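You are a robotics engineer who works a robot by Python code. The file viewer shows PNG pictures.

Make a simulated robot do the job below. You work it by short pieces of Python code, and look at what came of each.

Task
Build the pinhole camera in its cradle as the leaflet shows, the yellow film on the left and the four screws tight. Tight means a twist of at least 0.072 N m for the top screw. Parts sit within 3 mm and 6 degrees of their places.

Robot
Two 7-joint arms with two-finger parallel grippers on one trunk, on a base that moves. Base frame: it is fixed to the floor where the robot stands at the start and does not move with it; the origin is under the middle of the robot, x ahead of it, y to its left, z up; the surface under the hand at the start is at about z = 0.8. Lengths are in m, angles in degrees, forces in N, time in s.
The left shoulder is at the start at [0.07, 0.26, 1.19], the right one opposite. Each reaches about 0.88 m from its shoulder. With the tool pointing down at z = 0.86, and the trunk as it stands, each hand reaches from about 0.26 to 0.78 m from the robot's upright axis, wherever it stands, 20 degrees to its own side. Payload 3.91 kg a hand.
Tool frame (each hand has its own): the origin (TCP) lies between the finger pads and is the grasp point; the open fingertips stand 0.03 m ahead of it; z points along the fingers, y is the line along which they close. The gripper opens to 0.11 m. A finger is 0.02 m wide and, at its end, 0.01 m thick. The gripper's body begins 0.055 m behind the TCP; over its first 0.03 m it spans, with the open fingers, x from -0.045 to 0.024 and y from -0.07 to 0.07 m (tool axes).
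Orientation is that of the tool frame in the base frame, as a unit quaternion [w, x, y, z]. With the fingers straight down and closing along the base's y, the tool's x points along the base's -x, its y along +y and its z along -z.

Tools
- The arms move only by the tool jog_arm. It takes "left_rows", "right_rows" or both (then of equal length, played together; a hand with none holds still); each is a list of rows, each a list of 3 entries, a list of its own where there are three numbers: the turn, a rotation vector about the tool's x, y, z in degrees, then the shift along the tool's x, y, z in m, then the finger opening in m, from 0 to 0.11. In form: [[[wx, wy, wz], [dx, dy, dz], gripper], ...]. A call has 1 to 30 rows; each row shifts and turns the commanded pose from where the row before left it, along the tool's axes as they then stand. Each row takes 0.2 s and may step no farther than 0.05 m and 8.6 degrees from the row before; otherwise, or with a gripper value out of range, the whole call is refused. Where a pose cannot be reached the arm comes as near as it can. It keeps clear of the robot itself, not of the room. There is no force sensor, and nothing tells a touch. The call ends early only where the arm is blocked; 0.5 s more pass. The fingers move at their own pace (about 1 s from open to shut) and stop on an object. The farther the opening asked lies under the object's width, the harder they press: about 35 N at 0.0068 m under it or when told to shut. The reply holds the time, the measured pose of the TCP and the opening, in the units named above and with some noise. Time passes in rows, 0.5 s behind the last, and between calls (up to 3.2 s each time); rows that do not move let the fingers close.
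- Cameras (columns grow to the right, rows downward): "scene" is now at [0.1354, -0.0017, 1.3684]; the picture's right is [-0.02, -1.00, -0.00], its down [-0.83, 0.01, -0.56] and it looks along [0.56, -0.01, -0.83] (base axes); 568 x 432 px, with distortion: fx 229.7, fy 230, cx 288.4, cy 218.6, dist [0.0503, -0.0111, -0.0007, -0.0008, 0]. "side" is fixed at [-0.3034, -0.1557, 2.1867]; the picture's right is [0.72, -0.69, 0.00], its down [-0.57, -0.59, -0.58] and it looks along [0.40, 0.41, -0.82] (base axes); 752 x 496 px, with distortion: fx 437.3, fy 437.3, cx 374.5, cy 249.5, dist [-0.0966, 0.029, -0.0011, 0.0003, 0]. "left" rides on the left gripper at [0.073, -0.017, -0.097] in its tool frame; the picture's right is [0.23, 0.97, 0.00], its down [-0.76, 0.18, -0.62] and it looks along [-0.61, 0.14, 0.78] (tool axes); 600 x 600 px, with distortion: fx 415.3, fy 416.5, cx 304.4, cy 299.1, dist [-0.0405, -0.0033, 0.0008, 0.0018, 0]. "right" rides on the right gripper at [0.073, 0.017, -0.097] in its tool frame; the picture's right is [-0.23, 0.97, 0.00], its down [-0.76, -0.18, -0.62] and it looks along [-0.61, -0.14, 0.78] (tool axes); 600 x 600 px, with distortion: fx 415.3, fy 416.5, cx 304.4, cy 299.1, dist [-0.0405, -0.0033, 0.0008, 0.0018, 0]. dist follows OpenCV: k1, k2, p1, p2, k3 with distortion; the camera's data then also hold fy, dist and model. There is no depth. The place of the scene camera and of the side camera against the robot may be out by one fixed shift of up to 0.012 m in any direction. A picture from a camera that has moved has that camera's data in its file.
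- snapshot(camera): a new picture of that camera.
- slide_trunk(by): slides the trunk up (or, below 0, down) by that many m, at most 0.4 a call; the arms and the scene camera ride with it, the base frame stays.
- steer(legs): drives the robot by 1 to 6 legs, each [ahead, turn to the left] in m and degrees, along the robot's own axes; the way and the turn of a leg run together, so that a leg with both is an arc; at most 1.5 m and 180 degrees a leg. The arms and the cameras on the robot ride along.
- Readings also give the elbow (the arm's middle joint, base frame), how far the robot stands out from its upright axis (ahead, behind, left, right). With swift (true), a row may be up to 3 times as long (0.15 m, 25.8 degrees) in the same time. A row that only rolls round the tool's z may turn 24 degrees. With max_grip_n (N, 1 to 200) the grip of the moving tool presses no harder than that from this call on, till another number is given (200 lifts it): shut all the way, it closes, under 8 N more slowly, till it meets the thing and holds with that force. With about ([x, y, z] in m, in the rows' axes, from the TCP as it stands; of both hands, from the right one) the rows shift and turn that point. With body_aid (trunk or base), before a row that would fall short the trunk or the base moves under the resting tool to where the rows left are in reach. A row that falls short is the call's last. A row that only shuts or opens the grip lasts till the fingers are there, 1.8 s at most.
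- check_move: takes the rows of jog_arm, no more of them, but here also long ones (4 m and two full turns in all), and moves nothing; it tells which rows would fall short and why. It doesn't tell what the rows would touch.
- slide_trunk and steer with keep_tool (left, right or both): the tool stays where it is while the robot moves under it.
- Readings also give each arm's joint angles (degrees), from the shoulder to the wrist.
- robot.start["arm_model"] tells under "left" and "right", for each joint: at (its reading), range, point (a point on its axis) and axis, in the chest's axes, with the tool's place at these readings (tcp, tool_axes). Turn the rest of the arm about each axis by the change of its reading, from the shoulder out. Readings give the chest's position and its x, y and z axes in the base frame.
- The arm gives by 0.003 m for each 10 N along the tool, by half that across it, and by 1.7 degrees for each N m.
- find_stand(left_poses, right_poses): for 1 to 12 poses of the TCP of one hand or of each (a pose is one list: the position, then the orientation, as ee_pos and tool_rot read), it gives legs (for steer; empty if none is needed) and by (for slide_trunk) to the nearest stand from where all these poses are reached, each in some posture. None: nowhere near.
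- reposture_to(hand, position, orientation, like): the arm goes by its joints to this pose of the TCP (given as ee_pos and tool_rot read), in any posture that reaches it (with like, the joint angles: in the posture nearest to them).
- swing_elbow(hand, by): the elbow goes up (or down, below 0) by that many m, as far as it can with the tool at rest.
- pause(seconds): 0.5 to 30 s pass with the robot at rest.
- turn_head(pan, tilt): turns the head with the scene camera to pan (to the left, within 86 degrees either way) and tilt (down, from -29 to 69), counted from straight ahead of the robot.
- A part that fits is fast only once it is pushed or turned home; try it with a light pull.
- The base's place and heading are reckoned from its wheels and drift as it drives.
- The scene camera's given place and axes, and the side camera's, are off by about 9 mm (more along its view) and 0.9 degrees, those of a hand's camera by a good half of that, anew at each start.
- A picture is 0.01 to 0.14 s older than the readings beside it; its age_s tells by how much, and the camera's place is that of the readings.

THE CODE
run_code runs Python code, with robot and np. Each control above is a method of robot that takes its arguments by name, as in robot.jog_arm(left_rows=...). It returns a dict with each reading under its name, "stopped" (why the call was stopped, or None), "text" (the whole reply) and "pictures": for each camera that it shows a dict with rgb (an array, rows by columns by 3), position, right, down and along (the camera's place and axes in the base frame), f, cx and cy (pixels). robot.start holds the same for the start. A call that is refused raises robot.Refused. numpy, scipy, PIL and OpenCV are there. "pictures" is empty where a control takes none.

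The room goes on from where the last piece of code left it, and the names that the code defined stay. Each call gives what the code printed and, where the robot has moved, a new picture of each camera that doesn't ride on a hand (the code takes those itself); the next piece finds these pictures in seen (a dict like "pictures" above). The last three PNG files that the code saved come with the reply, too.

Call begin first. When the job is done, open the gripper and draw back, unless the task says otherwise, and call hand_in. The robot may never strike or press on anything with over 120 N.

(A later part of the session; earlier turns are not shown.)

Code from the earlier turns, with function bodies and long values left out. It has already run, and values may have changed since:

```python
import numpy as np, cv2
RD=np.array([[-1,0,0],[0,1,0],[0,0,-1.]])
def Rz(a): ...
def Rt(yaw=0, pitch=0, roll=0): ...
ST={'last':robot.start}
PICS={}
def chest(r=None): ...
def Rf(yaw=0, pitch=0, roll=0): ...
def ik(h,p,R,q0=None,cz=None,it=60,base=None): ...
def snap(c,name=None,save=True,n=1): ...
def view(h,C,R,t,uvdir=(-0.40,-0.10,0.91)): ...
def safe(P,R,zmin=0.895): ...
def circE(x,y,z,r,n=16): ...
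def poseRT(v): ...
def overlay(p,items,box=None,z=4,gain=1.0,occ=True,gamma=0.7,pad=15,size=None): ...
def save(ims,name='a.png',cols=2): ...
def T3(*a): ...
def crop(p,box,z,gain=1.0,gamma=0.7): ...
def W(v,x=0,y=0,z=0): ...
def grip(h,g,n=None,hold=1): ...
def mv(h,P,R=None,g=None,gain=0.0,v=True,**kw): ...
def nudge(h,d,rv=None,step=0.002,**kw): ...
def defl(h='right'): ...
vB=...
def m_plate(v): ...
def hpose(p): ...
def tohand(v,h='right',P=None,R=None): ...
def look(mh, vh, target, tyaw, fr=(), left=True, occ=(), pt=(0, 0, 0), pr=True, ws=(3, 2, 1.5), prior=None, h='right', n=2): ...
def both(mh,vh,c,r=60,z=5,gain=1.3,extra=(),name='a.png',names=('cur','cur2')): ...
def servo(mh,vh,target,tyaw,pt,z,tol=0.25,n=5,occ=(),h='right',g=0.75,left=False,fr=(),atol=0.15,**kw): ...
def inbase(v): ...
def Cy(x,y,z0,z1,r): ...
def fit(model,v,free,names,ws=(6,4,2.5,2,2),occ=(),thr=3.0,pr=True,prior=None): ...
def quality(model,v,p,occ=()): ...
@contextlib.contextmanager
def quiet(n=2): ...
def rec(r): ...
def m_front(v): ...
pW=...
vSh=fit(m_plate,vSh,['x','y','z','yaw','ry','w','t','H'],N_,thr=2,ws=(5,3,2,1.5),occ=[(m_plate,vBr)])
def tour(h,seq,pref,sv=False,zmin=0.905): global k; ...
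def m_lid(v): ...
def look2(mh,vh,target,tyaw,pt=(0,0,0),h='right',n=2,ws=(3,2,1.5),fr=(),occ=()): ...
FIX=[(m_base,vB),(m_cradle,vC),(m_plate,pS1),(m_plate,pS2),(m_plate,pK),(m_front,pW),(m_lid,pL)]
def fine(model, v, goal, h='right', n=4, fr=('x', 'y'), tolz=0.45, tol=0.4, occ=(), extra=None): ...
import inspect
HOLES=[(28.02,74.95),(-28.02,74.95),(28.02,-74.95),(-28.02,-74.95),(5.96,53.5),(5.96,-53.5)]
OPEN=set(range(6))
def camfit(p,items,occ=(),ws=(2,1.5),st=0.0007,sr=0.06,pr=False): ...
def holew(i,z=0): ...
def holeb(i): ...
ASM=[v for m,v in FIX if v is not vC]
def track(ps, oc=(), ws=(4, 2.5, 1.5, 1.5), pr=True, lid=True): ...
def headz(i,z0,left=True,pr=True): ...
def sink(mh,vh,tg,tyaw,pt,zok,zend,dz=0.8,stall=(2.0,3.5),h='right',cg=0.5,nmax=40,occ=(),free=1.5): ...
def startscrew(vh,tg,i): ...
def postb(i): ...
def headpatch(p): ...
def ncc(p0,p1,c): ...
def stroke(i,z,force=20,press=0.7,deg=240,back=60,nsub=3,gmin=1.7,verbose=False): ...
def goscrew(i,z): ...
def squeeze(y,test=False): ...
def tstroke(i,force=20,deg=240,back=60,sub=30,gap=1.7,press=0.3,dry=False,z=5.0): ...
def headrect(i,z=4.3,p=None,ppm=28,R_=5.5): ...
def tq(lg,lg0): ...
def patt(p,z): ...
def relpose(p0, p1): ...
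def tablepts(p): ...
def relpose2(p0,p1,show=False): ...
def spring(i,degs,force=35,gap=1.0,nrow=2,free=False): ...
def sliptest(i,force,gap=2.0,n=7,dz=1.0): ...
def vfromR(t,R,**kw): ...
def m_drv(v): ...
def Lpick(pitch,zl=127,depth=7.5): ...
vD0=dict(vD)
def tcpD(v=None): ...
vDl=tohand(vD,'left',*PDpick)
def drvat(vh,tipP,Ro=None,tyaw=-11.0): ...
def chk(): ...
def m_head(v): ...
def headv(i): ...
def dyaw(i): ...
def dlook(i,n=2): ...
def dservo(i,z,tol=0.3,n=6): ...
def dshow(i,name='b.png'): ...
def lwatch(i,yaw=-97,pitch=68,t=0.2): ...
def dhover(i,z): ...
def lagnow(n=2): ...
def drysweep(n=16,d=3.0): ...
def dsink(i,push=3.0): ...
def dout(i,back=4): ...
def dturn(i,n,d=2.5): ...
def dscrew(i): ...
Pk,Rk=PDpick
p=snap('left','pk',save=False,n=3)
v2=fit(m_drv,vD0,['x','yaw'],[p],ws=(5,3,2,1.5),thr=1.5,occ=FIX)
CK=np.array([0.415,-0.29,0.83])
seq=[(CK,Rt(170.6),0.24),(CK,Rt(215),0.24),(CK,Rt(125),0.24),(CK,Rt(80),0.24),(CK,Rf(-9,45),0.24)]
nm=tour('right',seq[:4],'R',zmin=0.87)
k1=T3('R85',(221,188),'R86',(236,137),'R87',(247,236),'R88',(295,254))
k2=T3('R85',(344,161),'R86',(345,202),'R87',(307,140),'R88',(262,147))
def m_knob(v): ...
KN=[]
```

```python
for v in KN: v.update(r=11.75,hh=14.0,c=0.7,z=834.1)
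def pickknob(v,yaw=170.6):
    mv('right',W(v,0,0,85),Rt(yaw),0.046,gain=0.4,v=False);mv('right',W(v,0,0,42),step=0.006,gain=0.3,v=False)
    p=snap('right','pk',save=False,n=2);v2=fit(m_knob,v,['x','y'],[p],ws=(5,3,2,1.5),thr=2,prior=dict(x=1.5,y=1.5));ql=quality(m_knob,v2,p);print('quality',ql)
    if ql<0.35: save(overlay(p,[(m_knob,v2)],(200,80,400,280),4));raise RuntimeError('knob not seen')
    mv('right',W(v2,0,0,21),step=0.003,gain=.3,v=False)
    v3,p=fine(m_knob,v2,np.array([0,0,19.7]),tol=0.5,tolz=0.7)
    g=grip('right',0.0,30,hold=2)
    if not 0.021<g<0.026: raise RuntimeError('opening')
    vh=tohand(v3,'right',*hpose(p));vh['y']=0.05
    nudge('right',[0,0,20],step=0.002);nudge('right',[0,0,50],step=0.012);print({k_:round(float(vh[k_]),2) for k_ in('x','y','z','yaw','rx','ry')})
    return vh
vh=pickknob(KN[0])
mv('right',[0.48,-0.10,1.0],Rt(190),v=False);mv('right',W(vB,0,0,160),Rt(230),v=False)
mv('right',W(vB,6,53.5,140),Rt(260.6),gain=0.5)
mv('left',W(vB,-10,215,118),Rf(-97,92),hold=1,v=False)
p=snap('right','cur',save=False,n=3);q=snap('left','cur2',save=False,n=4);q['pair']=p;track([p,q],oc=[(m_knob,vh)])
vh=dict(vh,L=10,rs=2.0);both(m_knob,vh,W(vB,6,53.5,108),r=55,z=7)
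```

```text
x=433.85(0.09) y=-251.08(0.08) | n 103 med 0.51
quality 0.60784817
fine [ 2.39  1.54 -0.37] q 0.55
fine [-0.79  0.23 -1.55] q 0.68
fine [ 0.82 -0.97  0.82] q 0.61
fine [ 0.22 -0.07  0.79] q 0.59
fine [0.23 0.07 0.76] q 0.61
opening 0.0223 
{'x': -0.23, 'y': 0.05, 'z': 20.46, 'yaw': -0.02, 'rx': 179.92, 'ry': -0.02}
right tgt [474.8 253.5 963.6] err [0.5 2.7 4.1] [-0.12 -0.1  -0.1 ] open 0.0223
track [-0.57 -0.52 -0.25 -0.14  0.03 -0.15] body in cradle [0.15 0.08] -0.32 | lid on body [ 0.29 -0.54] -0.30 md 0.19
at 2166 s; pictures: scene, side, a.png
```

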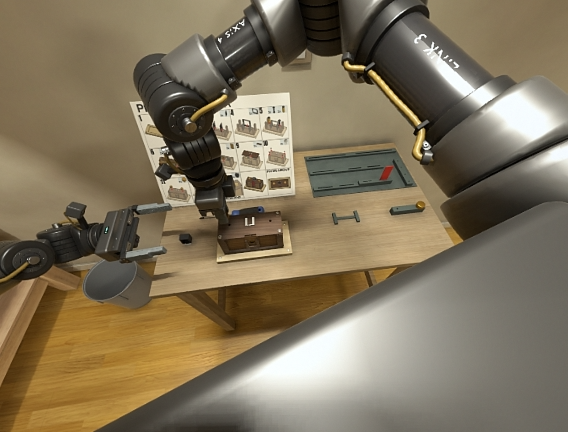

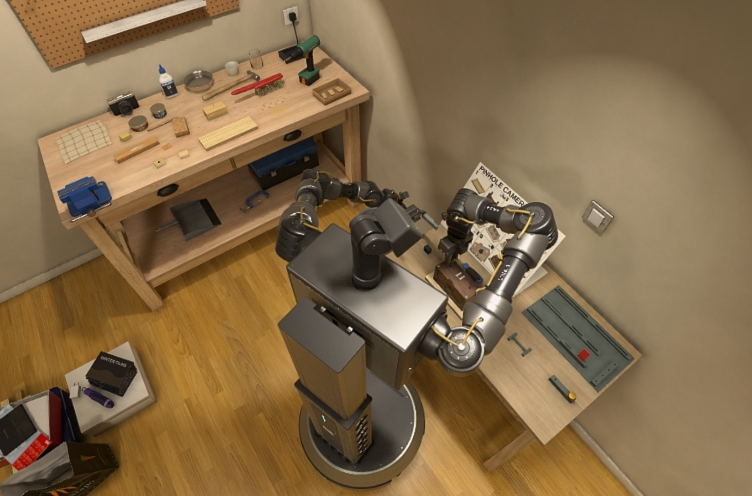

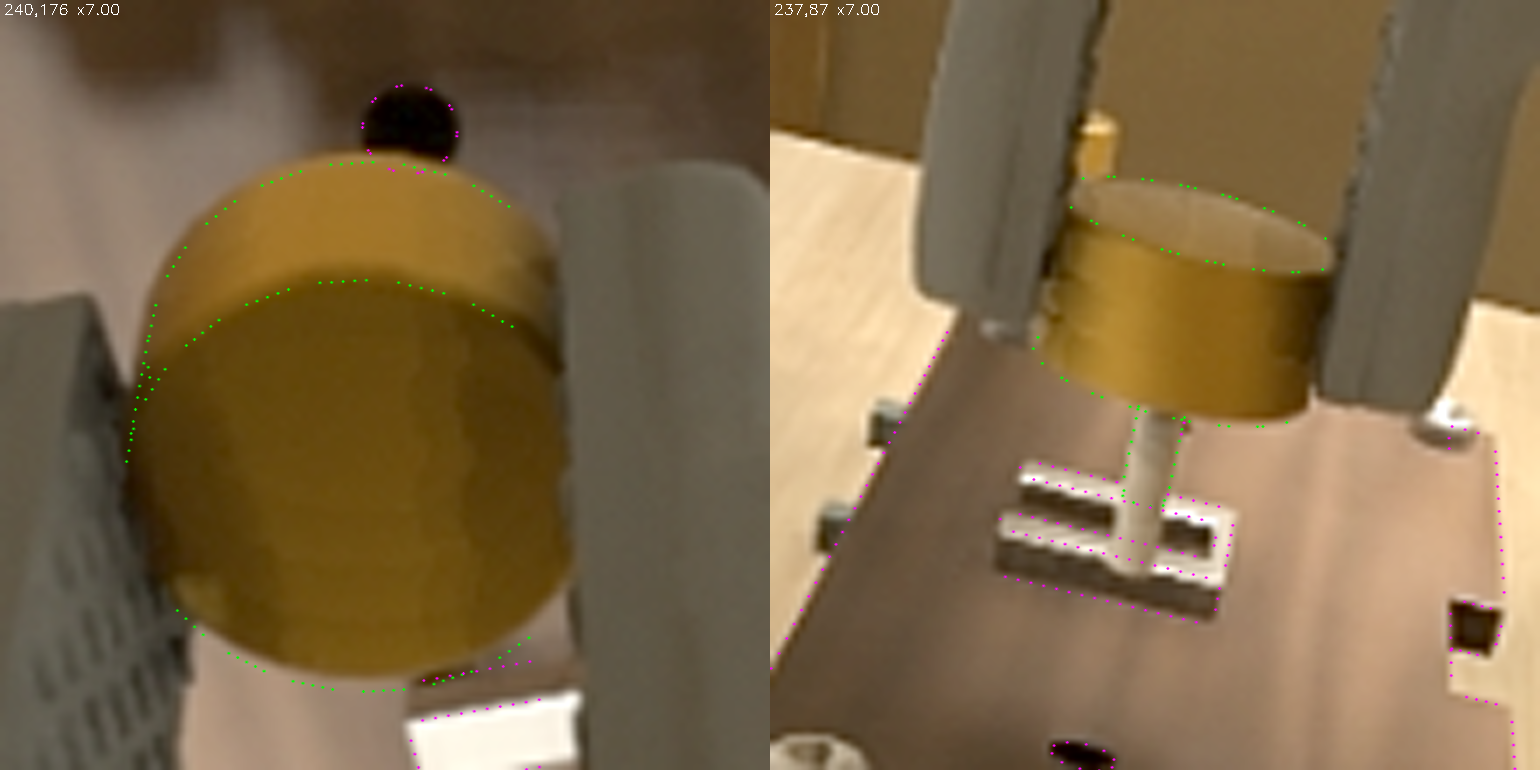

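```python
vh=dict(vh,L=16,hh=13.5);vh=fit(m_knob,vh,['x','z','hh','L','ry','r','rs'],[p,q],ws=(4,3,2,1.5),thr=2,prior=dict(x=1,z=1,hh=1,L=1.5,ry=1,r=.3,rs=.3))
both(m_knob,vh,W(vB,6,53.5,108),r=55,z=6,name='b.png')
def setknob(vh,i):
    tg=0.5*holeb(i)+0.5*np.array([6,53.5*np.sign(HOLES[i][1]),73.95]);pt=(0,0,-vh['hh']-vh['L']);L=vh['L']
    with quiet(1): vh,e,a=servo(m_knob,vh,tg,90,pt,8,tol=0.6,n=2,atol=0.3,g=0.6)
    with quiet(1): vh,e,a=servo(m_knob,vh,tg,90,pt,3,tol=0.4,n=4,atol=0.3,g=0.6)
    OPEN.discard(i)
    with quiet(30): vh,e,a=sink(m_knob,vh,tg,90,pt,-L+1.0,-L-1.5,dz=1.0,stall=(3.0,3.5))
    return vh,e,a,tg,pt
vh,e,a,tg,pt=setknob(vh,4)
look(m_knob,vh,tg,90,pt=pt,n=3);both(m_knob,vh,holew(4,5),r=55,z=7)
```

```text
x=0.52(0.13) z=20.40(0.14) hh=13.42(0.19) L=16.46(0.35) ry=0.58(0.44) r=11.74(0.07) rs=2.08(0.14) | n 139 med 0.16
(3 lines)
e [-0.28  0.8   7.5 ] a [ 0.01 -0.06  0.17] defl [-0.8  0.6  2.8]
(3 lines)
e [0.17 0.02 2.78] a [-0.   -0.08  0.19] defl [-1.1  0.3  2.6]
(28 lines)
e [0.17 0.02 2.77] a [-0.   -0.08  0.2 ] defl [-1.1  0.3  2.6]
e [-0.99 -0.11  1.23] a [-0.01 -0.09  0.17] defl [-2.3  0.1  2. ]
e [ 0.16 -0.91  1.9 ] a [ 0.01 -0.08  0.15] defl [-1.6 -0.7  2.7]
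e [ 1.63 -0.43  0.85] a [ 0.   -0.06  0.21] defl [-0.1 -0.6  2.7]
e [ 0.91 -0.13  0.5 ] a [-0.01 -0.1   0.18] defl [-0.3 -0.6  2.3]
e [-0.06  1.17  1.12] a [-0.   -0.09  0.21] defl [-0.8  0.7  2.9]
e [ 0.   -0.46  1.13] a [ 0.05 -0.15  0.15] defl [-0.8 -0.3  2.9]
e [ 0.05  0.62 -0.26] a [-0.02 -0.05  0.16] defl [-0.6  0.6  2.6]
e [ 0.21 -0.08 -0.68] a [-0.   -0.13  0.19] defl [-0.6  0.2  3.1]
e [ 0.23 -0.05 -1.79] a [-0.02 -0.06  0.17] defl [-0.5  0.2  3. ]
e [-0.28 -0.5  -2.7 ] a [ 0.03 -0.1   0.16] defl [-1.  -0.3  3.1]
e [-0.41 -0.2  -4.  ] a [-0.02 -0.08  0.19] defl [-1.2 -0.   2.8]
e [-0.16  0.07 -5.63] a [-0.03 -0.06  0.18] defl [-1.   0.3  2.2]
e [-0.04  0.2  -6.92] a [-0.01 -0.08  0.2 ] defl [-0.9  0.4  1.9]
e [ 0.03 -0.35 -7.17] a [-0.02 -0.13  0.16] defl [-0.8 -0.2  2.6]
e [ 0.03 -0.87 -7.43] a [ 0.07 -0.11  0.18] defl [-0.8 -0.8  3.4]
e [ 0.23 -0.88 -8.96] a [-0.03 -0.06  0.2 ] defl [-0.6 -0.9  2.9]
e [  0.09  -0.53 -10.37] a [ 0.01 -0.07  0.17] defl [-0.7 -0.7  2.4]
e [ -0.5   -0.3  -10.69] a [-0.   -0.09  0.16] defl [-1.3 -0.5  3.1]
e [ -0.57  -0.76 -11.98] a [ 0.08 -0.12  0.17] defl [-1.5 -1.1  2.8]
e [ -0.58  -0.51 -13.36] a [ 0.02 -0.08  0.17] defl [-1.6 -0.9  2.5]
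e [ -0.43  -0.39 -14.64] a [-0.01 -0.07  0.17] defl [-1.5 -0.8  2.2]
e [ -0.23  -0.72 -15.92] a [ 0.1  -0.12  0.15] defl [-1.4 -1.3  1.9]
e [ -0.11  -0.62 -16.2 ] a [-0.   -0.1   0.15] defl [-1.3 -1.5  2.6]
e [  0.05  -0.44 -16.59] a [ 0.02 -0.12  0.17] defl [-1.1 -1.4  3.2]
e [  0.01   0.42 -16.31] a [ 0.15 -0.15  0.18] defl [-1.2 -0.8  4.5]
e [ -0.12   2.24 -16.76] a [ 0.01 -0.16  0.18] defl [-1.3  1.2  5.1]
stall 3.3
e [ -0.12   2.23 -16.76] a [ 0.01 -0.16  0.18] defl [-1.3  1.2  5. ]
at 2184 s; pictures: scene, side, b.png, a.png
```

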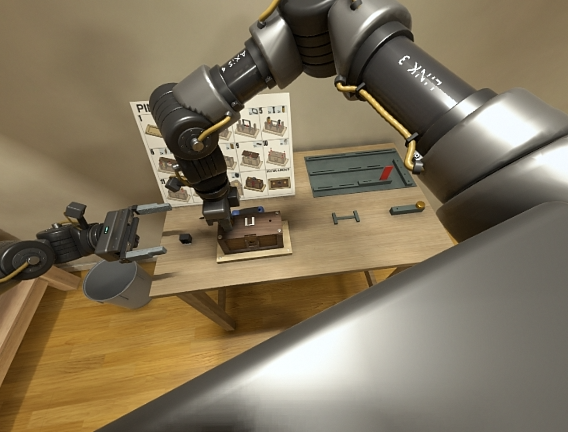

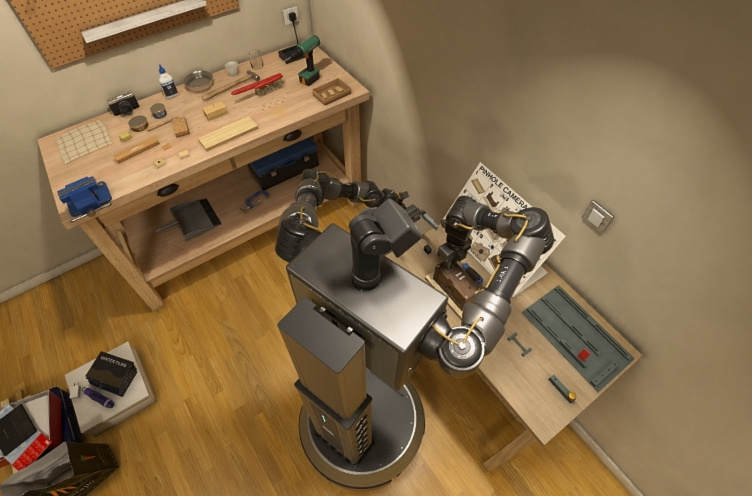

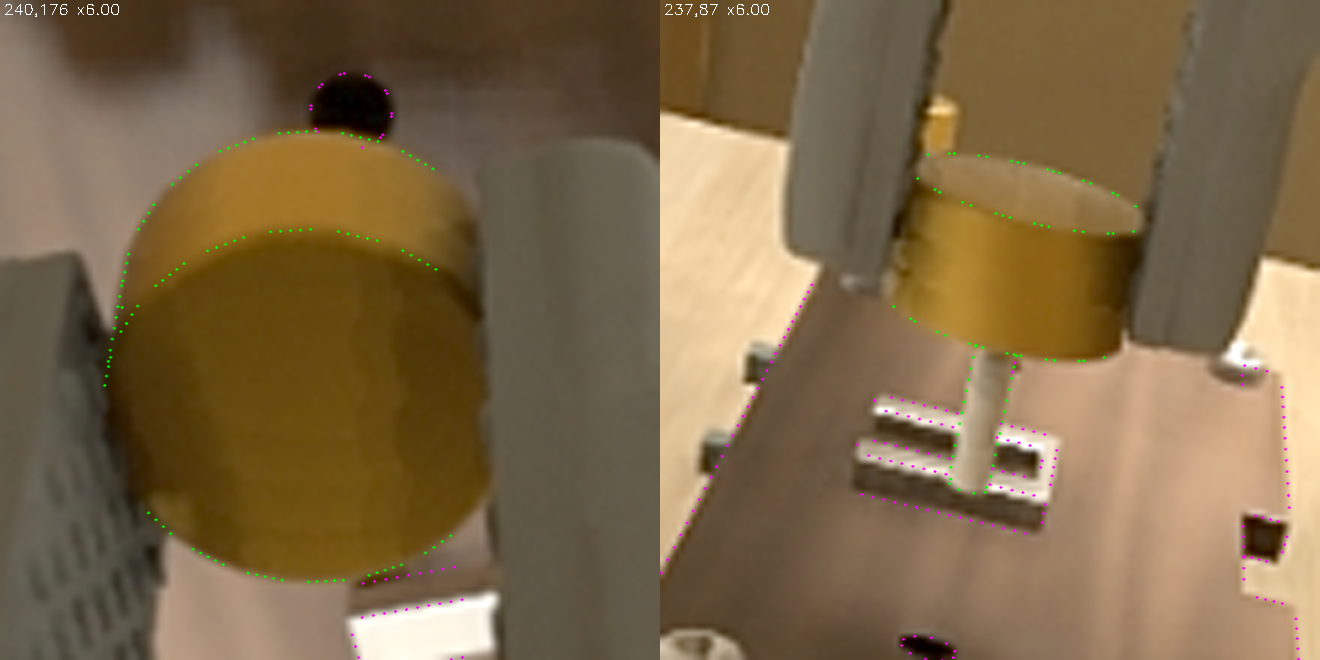

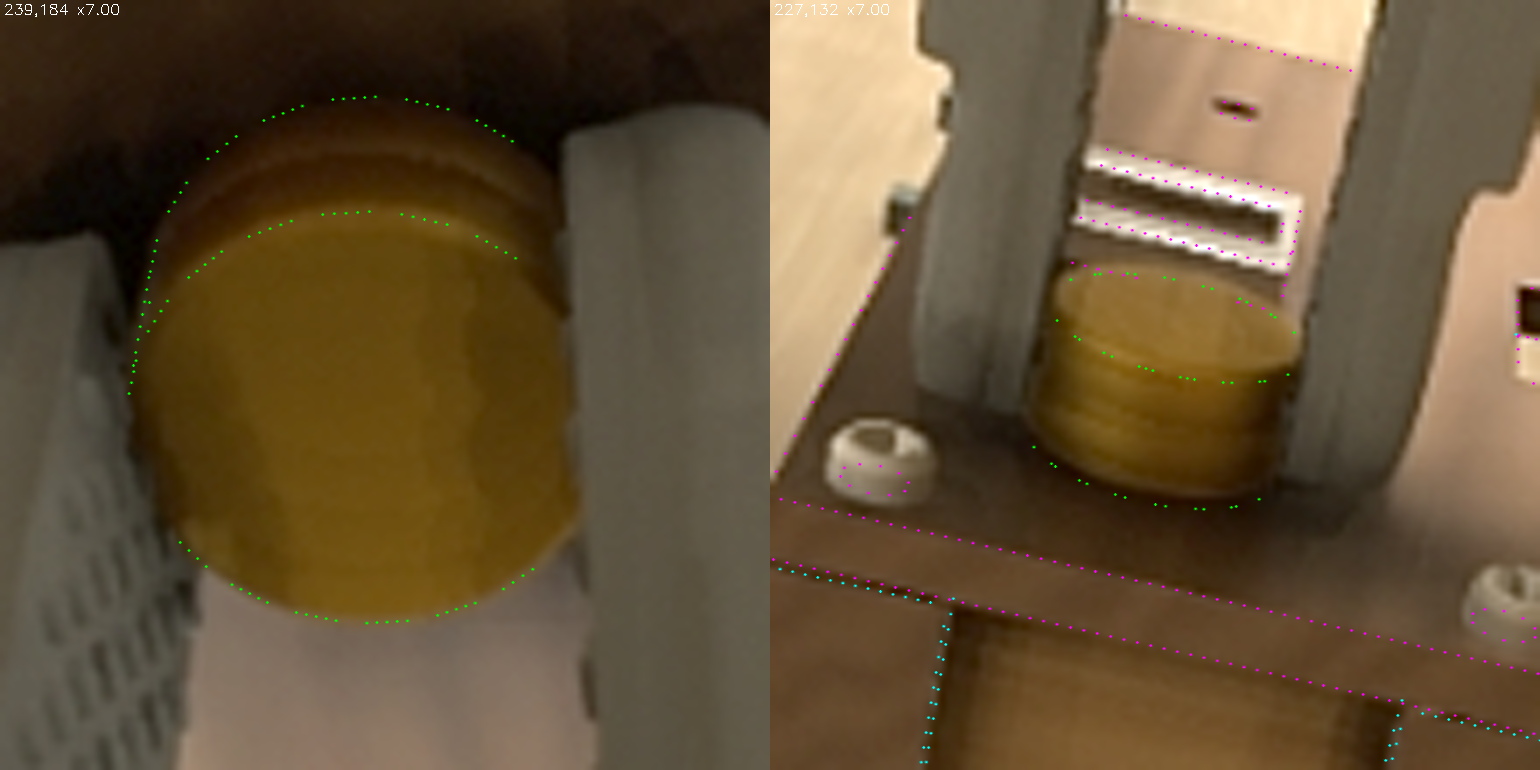

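```python
def lk(): return look2(m_knob,vh,tg,90,pt=pt,n=2)[1]
lk()
nudge('right',[0,0,-3.5],step=0.001);lk()
nudge('right',[0,0,6.0],step=0.001);lk()
nudge('right',[0,0,2.5],step=0.001);lk()
im=[crop('cur2',(200,110,400,290),4,1.3)]
nudge('right',[0,0,-2.5],step=0.001);lk();nudge('right',[0,0,-4.5],step=0.001);lk()
im.append(crop('cur2',(200,110,400,290),4,1.3));save(im)
```

```text
e [  0.03   0.64 -16.25] a [ 0.02 -0.14  0.18] defl [-1.2 -0.4  5.6] n 858 36 sd [0.17 0.14 0.15] md 0.25
e [  0.03   0.88 -16.31] a [ 0.01 -0.19  0.14] defl [-1.2 -0.1  9. ] n 862 44 sd [0.17 0.14 0.16] md 0.25
e [ -0.52   0.31 -16.27] a [ 0.07 -0.15  0.17] defl [-1.7 -0.7  3. ] n 857 35 sd [0.17 0.14 0.16] md 0.25
e [ -0.09   0.17 -13.91] a [-0.04 -0.11  0.14] defl [-1.3 -0.8  2.9] n 861 36 sd [0.17 0.14 0.16] md 0.27
e [  0.2    0.36 -16.21] a [-0.03 -0.17  0.18] defl [-1.  -0.6  3.1] n 850 36 sd [0.17 0.14 0.16] md 0.26
e [  0.44   0.7  -16.3 ] a [-0.04 -0.16  0.16] defl [-0.8 -0.2  7.5] n 853 34 sd [0.17 0.14 0.15] md 0.25
at 2190 s; pictures: scene, side, a.png
```

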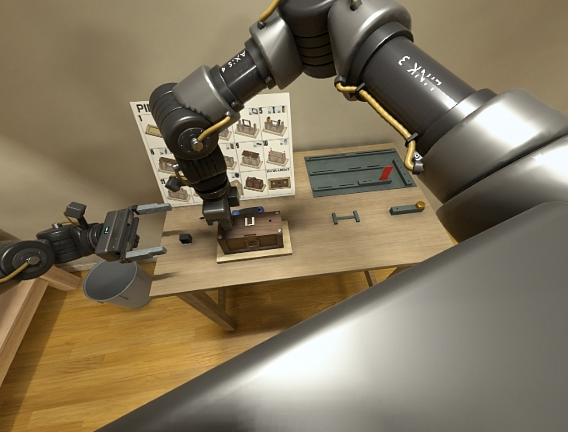

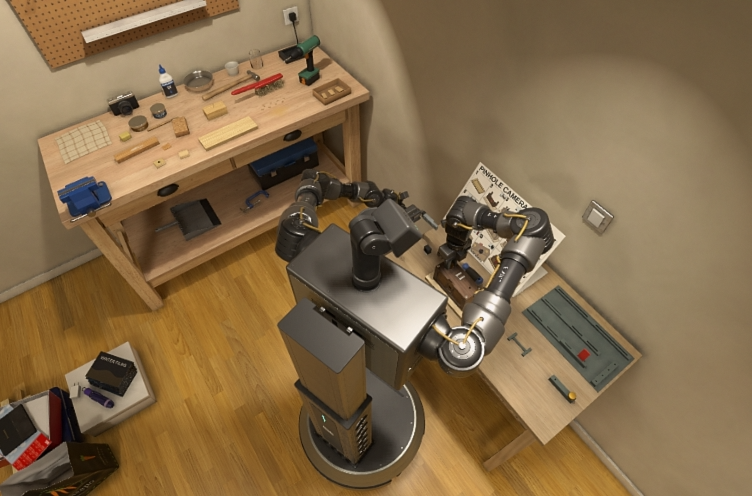

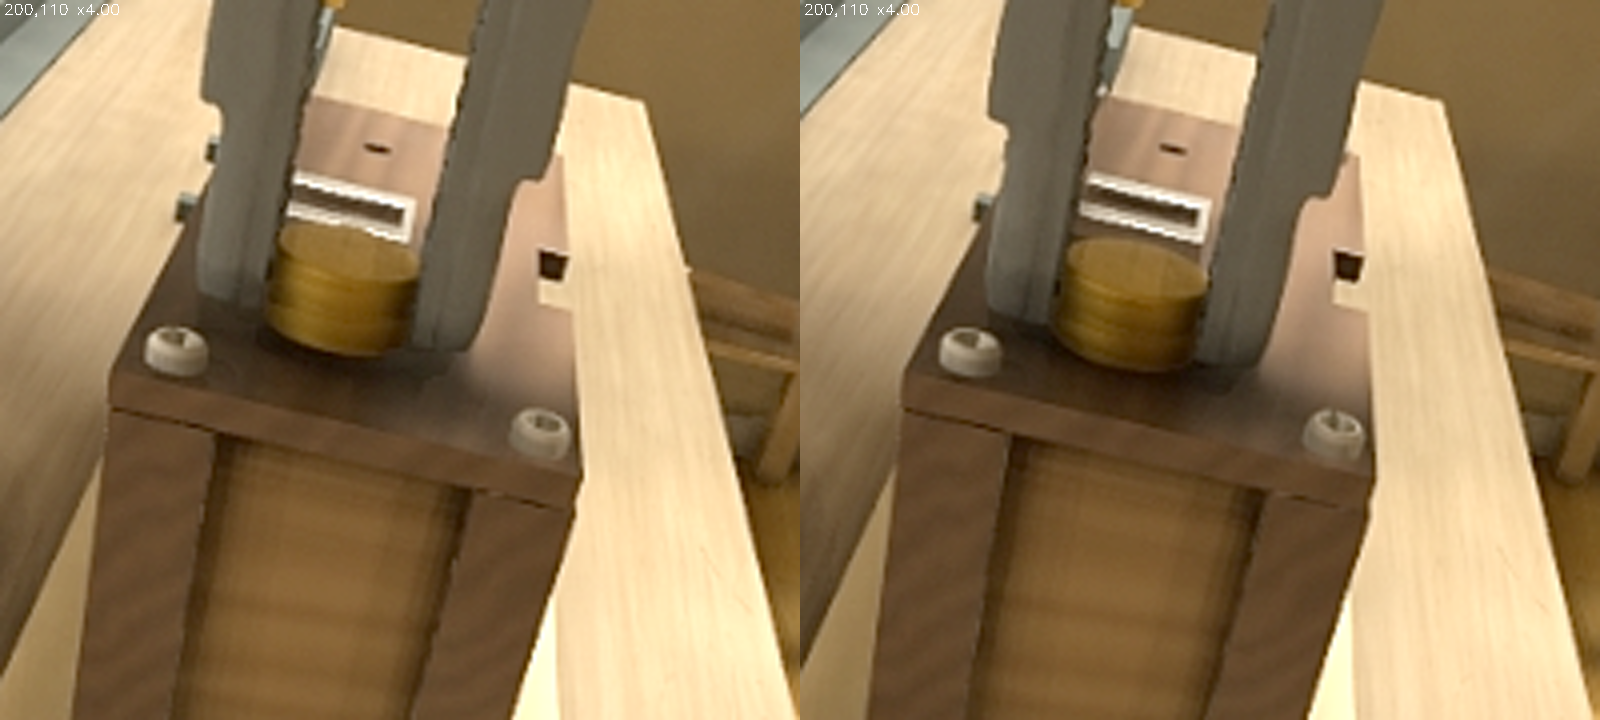

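```python
nudge('right',[0,0,4.0],step=0.002);grip('right',0.04);nudge('right',[0,0,20],step=0.004);nudge('right',[0,0,35],step=0.015)
P=holew(4,13.5)*1000;pK1=dict(x=P[0],y=P[1],z=P[2],yaw=-9.4,r=11.75,hh=13.45,L=0,rs=2,c=0.7)
p=snap('right','cur',save=False,n=3);q=snap('left','cur2',save=False,n=4);q['pair']=p;track([p,q],oc=[(m_knob,pK1)])
pK1=fit(m_knob,pK1,['x','y','z'],[p,q],ws=(3,2,1.5),thr=2);print(inbase(pK1))
FIX.append((m_knob,pK1));ASM.append(pK1)
mv('right',W(vB,0,-20,185),Rt(215),v=False);mv('right',[0.48,-0.10,1.0],Rt(171),v=False);mv('right',[0.44,-0.28,0.95],Rt(171),v=False)
KN[1].update(hh=13.45)
vh=pickknob(KN[1]);vh=dict(vh,L=16.3,rs=2.05)
mv('right',[0.48,-0.10,1.0],Rt(190),v=False);mv('right',W(vB,0,-53,170),Rt(230),v=False)
mv('right',W(vB,6,-53.5,140),Rt(260.6),gain=0.5)
mv('left',W(vB,-12,150,150),Rf(-93,82),hold=1,v=False)
p=snap('right','cur',save=False,n=3);q=snap('left','cur2',save=False,n=4);q['pair']=p;track([p,q],oc=[(m_knob,vh)])
vh=fit(m_knob,vh,['x','z','ry'],[p,q],ws=(4,3,2,1.5),thr=2,prior=dict(x=1,z=1,ry=.7))
both(m_knob,vh,W(vB,6,-53.5,108),r=55,z=6,name='b.png')
```

```text
opening 0.0403 
track [-0.15  0.11 -0.05  0.07 -0.03  0.13] body in cradle [-0.02  0.16] -0.37 | lid on body [ 0.37 -0.56] -0.16 md 0.21
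x=474.88(0.08) y=253.02(0.13) z=911.23(0.16) | n 155 med 0.36
(array([ 6.58, 53.58, 87.64]), array([0.38, 0.  , 0.  ]))
x=422.11(0.08) y=-319.77(0.08) | n 105 med 0.41
quality 0.6993791
fine [-1.37 -0.83 -0.29] q 0.70
fine [ 0.36 -0.05 -0.35] q 0.76
opening 0.0223 
{'x': -0.46, 'y': 0.05, 'z': 19.35, 'yaw': -0.18, 'rx': -179.98, 'ry': -0.32}
right tgt [456.1 147.6 963.6] err [ 0.9 -1.   1.9] [ 0.07 -0.2  -0.35] open 0.0223
track [-0.    0.2  -0.11  0.25  0.08  0.07] body in cradle [-0.06  0.36] -0.48 | lid on body [ 0.6  -0.43] -0.09 md 0.21
x=-1.13(0.15) z=19.62(0.17) ry=-0.17(0.51) | n 131 med 0.30
at 2217 s; pictures: scene, side, b.png
```

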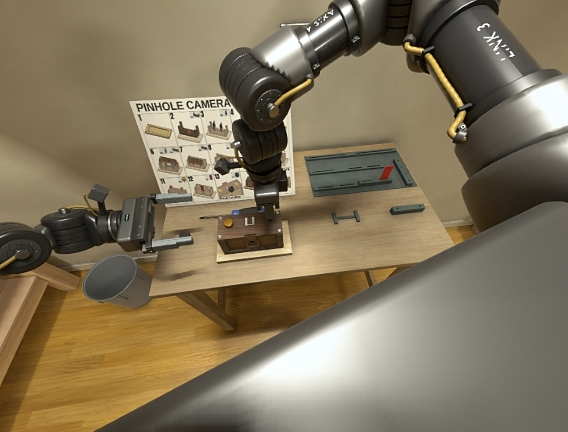

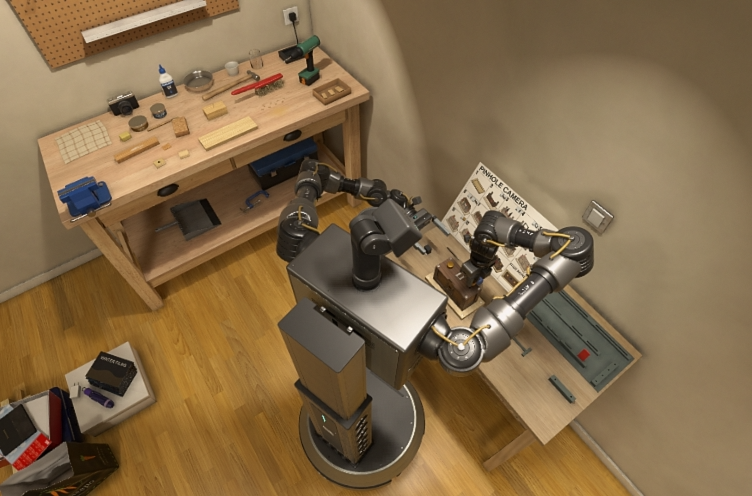

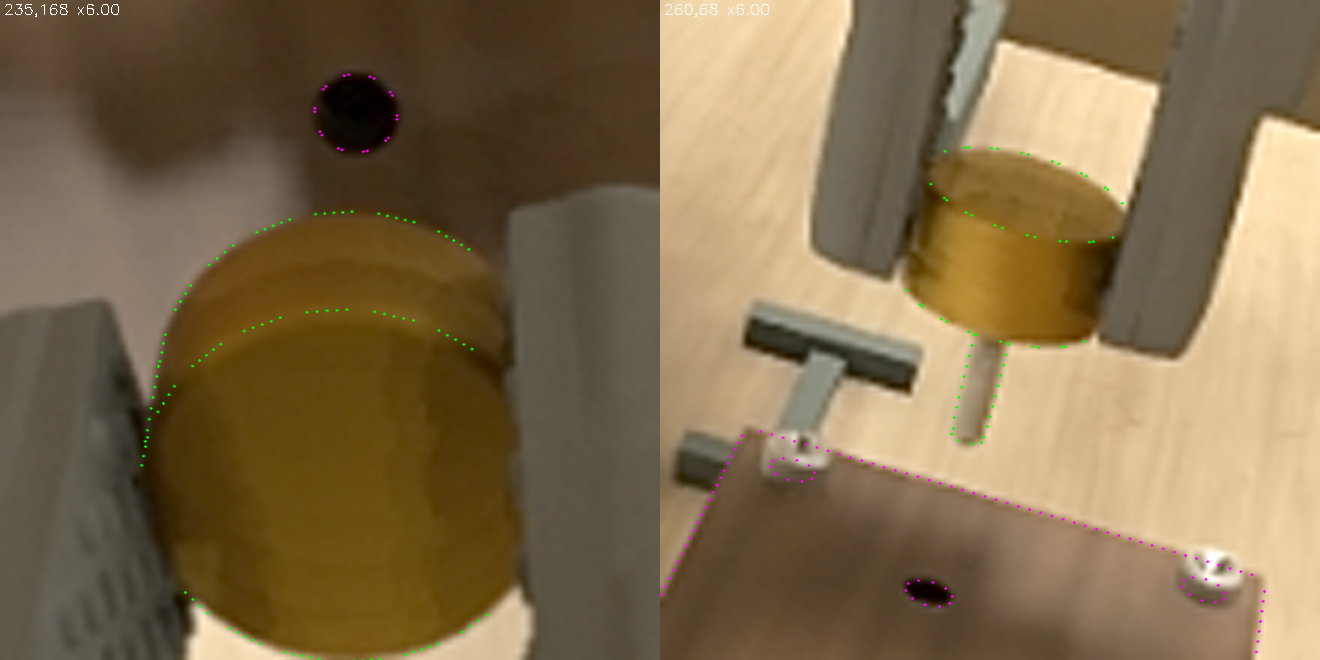

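```python
vh,e,a,tg,pt=setknob(vh,5)
e=lk()
if e[2]<-15.5:
    nudge('right',[0,0,-3],step=0.001);lk()
both(m_knob,vh,holew(5,5),r=55,z=7)
```

```text
(2 lines)
e [-0.49 -0.38  8.24] a [-0.15 -0.07  0.4 ] defl [-0.8  0.1  3.6]
(4 lines)
e [-0.27 -0.36  2.54] a [-0.05 -0.09 -0.14] defl [-1.6 -1.   2.4]
(25 lines)
e [-0.26 -0.36  2.54] a [-0.05 -0.09 -0.14] defl [-1.6 -1.   2.4]
e [1.   0.74 2.  ] a [-0.15 -0.1  -0.12] defl [-0.5  0.   2.9]
e [0.73 0.01 0.19] a [-0.08 -0.08 -0.12] defl [-0.3 -0.4  2.1]
e [-0.13  0.25 -0.11] a [-0.09 -0.11 -0.13] defl [-0.8 -0.1  1.8]
e [-0.08 -0.7  -0.35] a [-0.06 -0.1  -0.12] defl [-0.7 -1.1  2.6]
e [ 0.22 -0.37 -1.89] a [-0.13 -0.08 -0.11] defl [-0.4 -1.1  2. ]
e [ 0.66  1.04 -1.83] a [-0.1  -0.08 -0.1 ] defl [0.  0.1 3.1]
e [-0.14  1.12 -3.33] a [-0.15 -0.09 -0.12] defl [-0.5  0.8  2.6]
e [-0.06  0.26 -3.73] a [-0.08 -0.11 -0.13] defl [-0.4  0.   3.2]
e [ 0.1   0.49 -5.15] a [-0.14 -0.08 -0.12] defl [-0.2  0.3  2.7]
e [-0.67 -0.09 -5.4 ] a [-0.1  -0.12 -0.14] defl [-1.  -0.2  3.5]
e [-0.42  1.   -6.92] a [-0.14 -0.08 -0.14] defl [-0.8  0.9  3. ]
e [ 0.84  0.05 -7.16] a [-0.1  -0.06 -0.11] defl [0.4 0.1 3.7]
e [-0.66  0.24 -8.6 ] a [-0.04 -0.1  -0.14] defl [-1.   0.2  3.3]
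e [-0.33  0.26 -9.99] a [-0.12 -0.09 -0.16] defl [-0.8  0.3  2.9]
e [ -0.     0.5  -11.32] a [-0.1  -0.12 -0.12] defl [-0.5  0.6  2.6]
e [ -0.    -0.23 -12.67] a [-0.1  -0.13 -0.14] defl [-0.5 -0.1  2.2]
e [ -0.52  -0.06 -13.14] a [-0.15 -0.1  -0.12] defl [-1.   0.1  2.8]
e [ -0.31   0.16 -14.39] a [-0.11 -0.09 -0.15] defl [-0.9  0.3  2.5]
e [ -0.15   0.05 -15.8 ] a [-0.15 -0.11 -0.16] defl [-0.8  0.2  2.1]
e [ -0.35   0.46 -16.07] a [-0.14 -0.07 -0.13] defl [-1.   0.6  2.8]
e [ -0.33   0.17 -16.08] a [-0.18 -0.06 -0.13] defl [-1.   0.5  3.8]
e [ -0.42   0.26 -16.15] a [-0.14 -0.13 -0.13] defl [-1.2  0.5  4.7]
e [ -0.21   0.32 -16.13] a [-0.2   0.02 -0.1 ] defl [-0.9  0.7  5.8]
stall 4.0
e [ -0.2    0.53 -16.07] a [-0.19  0.03 -0.1 ] defl [-0.9  0.9  5.8] n 623 25 sd [0.13 0.14 0.14] md 0.20
e [ -0.52   0.58 -16.23] a [-0.07 -0.34 -0.17] defl [-1.5  0.8  8.7] n 626 34 sd [0.13 0.14 0.14] md 0.22
at 2237 s; pictures: scene, side, a.png
```

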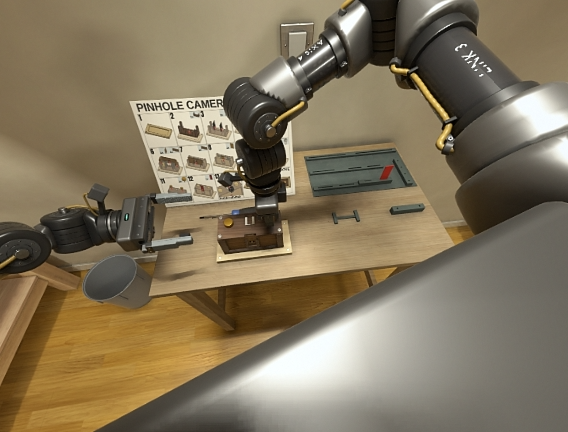

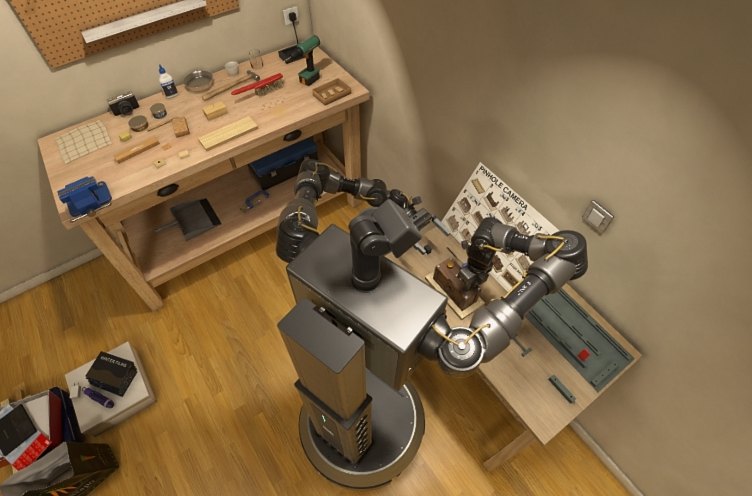

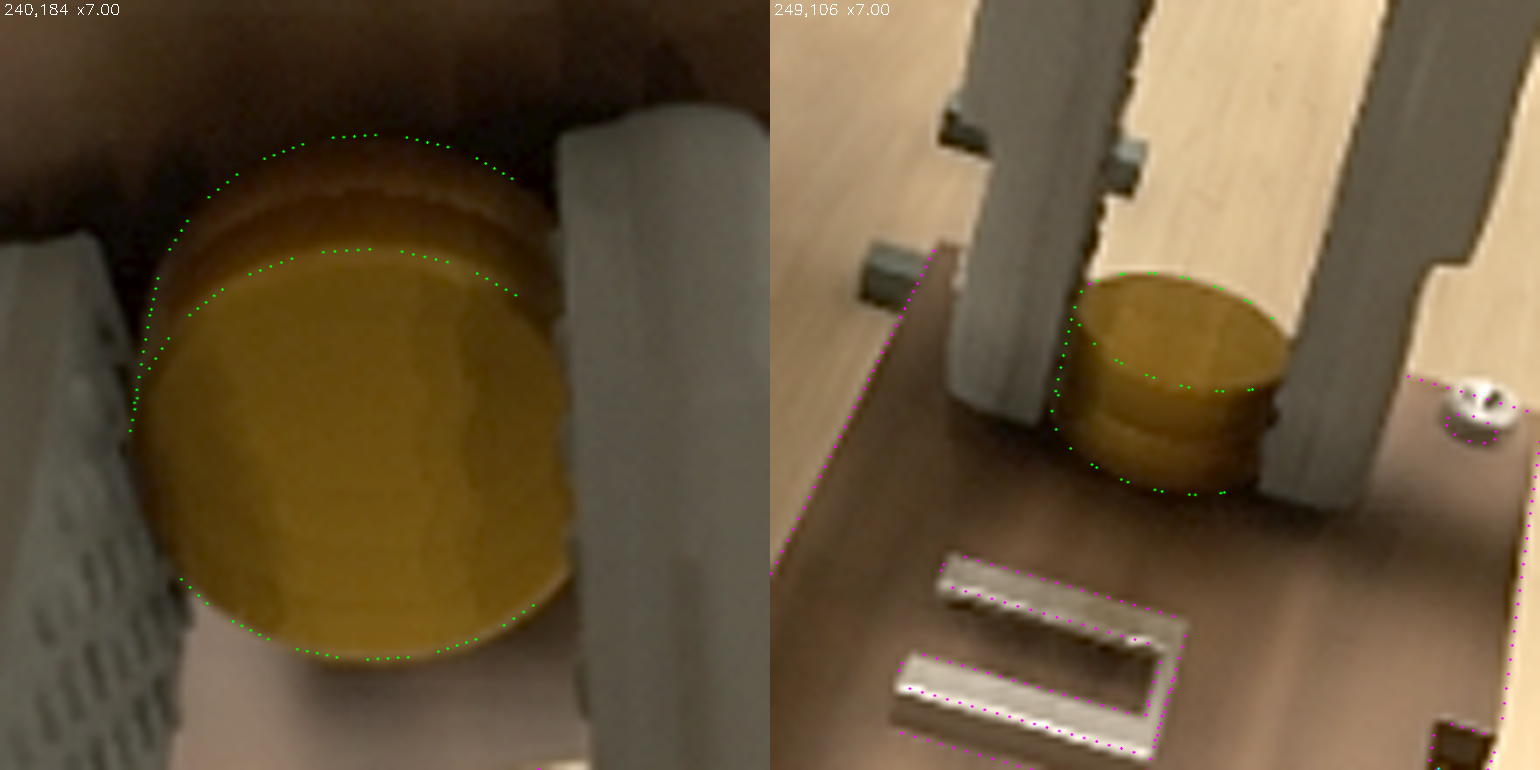

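```python
nudge('right',[0,0,5.5],step=0.002);grip('right',0.04);nudge('right',[0,0,20],step=0.004);nudge('right',[0,0,35],step=0.015)
P=holew(5,13.6)*1000;pK2=dict(pK1,x=P[0],y=P[1],z=P[2])
p=snap('right','cur',save=False,n=3);q=snap('left','cur2',save=False,n=4);q['pair']=p;track([p,q],oc=[(m_knob,pK2)],lid=False)
pK2=fit(m_knob,pK2,['x','y','z'],[p,q],ws=(3,2,1.5),thr=2);print(inbase(pK2))
FIX.append((m_knob,pK2));ASM.append(pK2)
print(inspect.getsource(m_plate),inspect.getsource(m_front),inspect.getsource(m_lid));print(vSh);print(pW,inbase(pW))
mv('right',[0.50,-0.10,1.0],Rt(171),0.03,v=False)
mv('right',W(vSh,0,0,70),Rt(125),gain=0.4);snap('right','S1',save=False,n=3)
mv('right',W(vSh,0,0,60),Rt(80.6),gain=0.4);snap('right','S2',save=False,n=3)
save([overlay(n,[(m_plate,vSh)],(200,40,400,300),3.5,1.4) for n in('S1','S2')])
```

```text
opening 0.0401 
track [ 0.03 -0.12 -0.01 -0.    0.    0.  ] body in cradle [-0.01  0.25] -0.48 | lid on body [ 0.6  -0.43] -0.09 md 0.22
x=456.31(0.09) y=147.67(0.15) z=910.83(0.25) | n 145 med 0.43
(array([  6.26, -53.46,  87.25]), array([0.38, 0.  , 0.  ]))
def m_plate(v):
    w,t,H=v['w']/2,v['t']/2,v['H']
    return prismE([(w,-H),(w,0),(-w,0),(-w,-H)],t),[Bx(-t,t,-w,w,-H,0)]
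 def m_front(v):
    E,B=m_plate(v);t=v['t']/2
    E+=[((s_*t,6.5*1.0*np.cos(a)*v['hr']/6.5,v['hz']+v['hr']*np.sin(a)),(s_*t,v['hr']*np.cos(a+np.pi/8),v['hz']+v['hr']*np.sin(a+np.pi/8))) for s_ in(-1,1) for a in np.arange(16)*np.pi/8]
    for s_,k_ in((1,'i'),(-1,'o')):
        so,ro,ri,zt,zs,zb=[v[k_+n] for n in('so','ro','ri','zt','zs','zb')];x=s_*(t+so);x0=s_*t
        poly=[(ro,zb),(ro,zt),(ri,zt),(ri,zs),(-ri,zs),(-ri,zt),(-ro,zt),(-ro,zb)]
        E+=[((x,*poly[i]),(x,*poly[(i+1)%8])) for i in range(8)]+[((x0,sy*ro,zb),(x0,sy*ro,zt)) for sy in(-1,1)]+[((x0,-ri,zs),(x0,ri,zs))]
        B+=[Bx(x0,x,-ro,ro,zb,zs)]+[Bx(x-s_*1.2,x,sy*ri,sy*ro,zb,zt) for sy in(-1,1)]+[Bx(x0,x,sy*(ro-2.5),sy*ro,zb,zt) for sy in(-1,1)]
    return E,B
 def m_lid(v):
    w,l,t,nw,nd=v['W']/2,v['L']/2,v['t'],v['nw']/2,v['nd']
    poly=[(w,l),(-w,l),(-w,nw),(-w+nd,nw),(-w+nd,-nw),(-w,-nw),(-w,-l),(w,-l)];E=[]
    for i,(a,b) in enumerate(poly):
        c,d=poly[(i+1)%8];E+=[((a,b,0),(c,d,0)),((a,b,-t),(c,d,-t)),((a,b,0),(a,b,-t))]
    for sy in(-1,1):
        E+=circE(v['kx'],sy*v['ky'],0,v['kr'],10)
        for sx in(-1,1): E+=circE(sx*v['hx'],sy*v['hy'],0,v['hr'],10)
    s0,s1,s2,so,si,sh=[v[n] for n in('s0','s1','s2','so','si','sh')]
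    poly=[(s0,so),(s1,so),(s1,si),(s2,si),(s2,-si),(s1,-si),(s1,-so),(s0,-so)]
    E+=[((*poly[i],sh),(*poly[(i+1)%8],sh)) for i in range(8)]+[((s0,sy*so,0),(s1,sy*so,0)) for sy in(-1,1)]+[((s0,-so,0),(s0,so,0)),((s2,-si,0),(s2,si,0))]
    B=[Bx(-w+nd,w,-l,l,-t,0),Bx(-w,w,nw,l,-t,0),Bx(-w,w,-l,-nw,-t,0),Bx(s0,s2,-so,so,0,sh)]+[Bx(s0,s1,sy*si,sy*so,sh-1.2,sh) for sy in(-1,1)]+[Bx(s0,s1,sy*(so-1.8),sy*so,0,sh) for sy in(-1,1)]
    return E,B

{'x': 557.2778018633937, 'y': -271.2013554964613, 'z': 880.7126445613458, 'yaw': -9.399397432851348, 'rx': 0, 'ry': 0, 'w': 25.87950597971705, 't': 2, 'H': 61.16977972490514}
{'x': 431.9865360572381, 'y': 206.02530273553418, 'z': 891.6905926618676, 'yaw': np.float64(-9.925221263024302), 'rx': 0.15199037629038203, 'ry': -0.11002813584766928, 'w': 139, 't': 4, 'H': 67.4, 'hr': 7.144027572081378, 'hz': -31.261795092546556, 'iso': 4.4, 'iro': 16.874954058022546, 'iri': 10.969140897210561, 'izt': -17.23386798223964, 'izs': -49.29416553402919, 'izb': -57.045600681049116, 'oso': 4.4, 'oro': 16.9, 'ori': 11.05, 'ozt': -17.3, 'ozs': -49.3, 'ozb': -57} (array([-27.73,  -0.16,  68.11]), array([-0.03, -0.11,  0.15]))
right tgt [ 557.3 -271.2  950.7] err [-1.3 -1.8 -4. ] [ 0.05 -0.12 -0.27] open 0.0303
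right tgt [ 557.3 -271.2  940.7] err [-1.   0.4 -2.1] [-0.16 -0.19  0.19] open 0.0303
at 2248 s; pictures: scene, side, a.png
```

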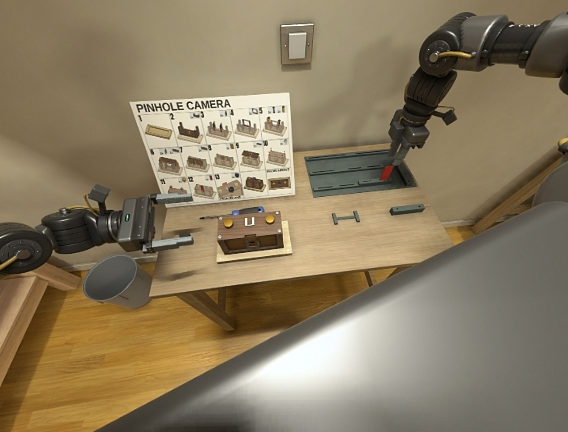

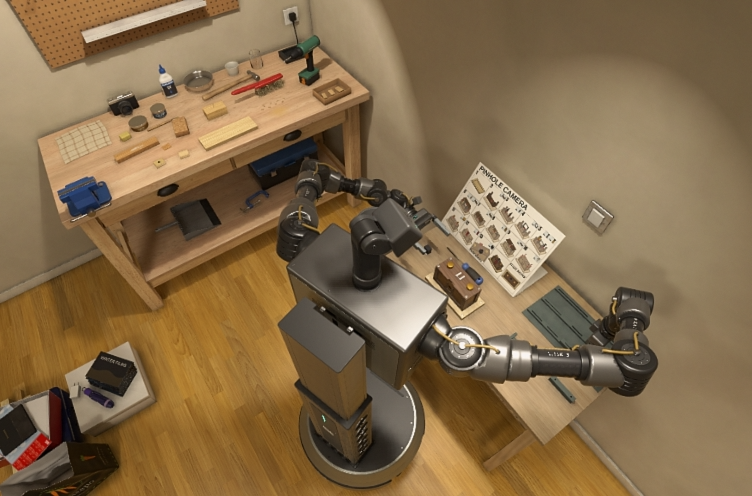

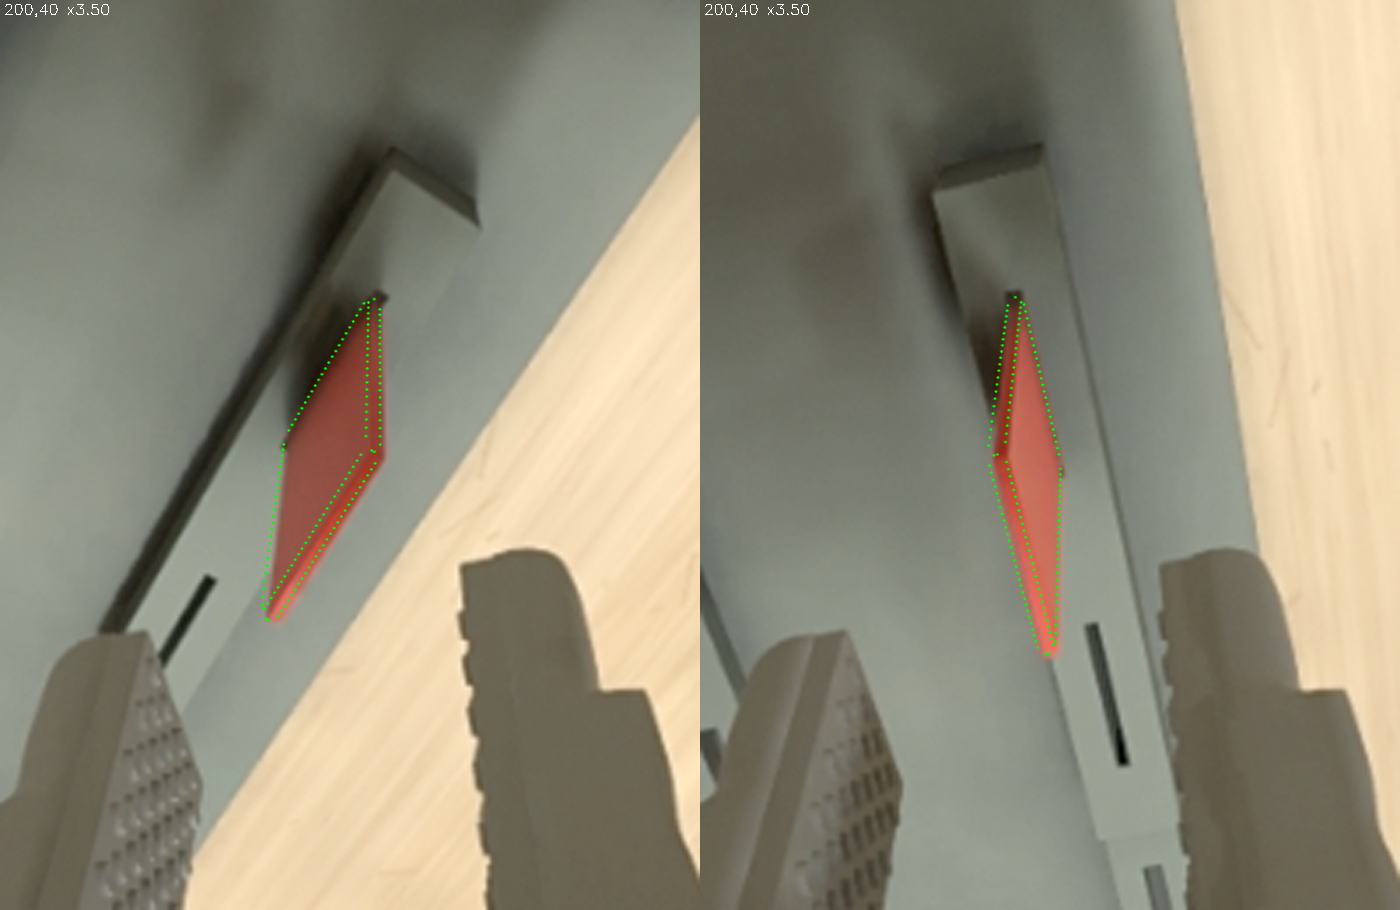

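```python
vSh=fit(m_plate,vSh,['x','y','z','ry','rx','t'],['S1','S2'],ws=(3,2,1.5),thr=2,prior=dict(x=1,y=1,z=1,ry=.7,rx=.5,t=.3))
Rg=poseRT(vSh)[1]@Rz(90)@RD
mv('right',W(vSh,0,0,38),Rg,0.02,step=0.005,gain=0.3,v=False)
v3,p=fine(m_plate,vSh,np.array([0,0,36.0]),tol=0.6,tolz=1.0,n=2)
nudge('right',[0,0,-18],step=0.003)
v3,p=fine(m_plate,v3,np.array([0,0,17.0]),tol=0.45,tolz=0.8,n=4)
g=grip('right',0.0,35,hold=2)
if not g<0.003: raise RuntimeError('opening')
vh=tohand(v3,'right',*hpose(p));vh['y']=0.05;print({k_:round(float(vh[k_]),2) for k_ in('x','y','z','yaw','rx','ry')})
nudge('right',[0,0,22],step=0.002);print(defl('right'));nudge('right',[0,0,90],step=0.015)
vh['H']=78
p=snap('right','cur',save=False,n=3);save([overlay('cur',[(m_plate,vh)],(220,100,380,320),4,1.4)])
```

```text
x=556.70(0.06) y=-271.38(0.20) z=881.38(0.27) ry=-0.27(0.09) rx=0.01(0.32) t=1.92(0.07) | n 242 med 0.16
fine [-1.75  1.59  1.56] q 0.93
fine [ 0.15 -1.04 -0.18] q 0.90
fine [ 0.34 -0.25  1.63] q 0.89
fine [ 0.45 -0.62  1.19] q 0.95
fine [-0.33 -0.76  0.29] q 0.94
fine [-0.    0.45 -0.53] q 0.93
fine [-0.71  0.24  0.67] q 0.92
fine [0.31 0.05 0.87] q 0.94
opening 0.0008 
{'x': 0.02, 'y': 0.05, 'z': 17.87, 'yaw': -89.75, 'rx': -179.89, 'ry': 0.0}
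[-0.3 -0.1  0.4]
at 2259 s; pictures: scene, side, a.png
```

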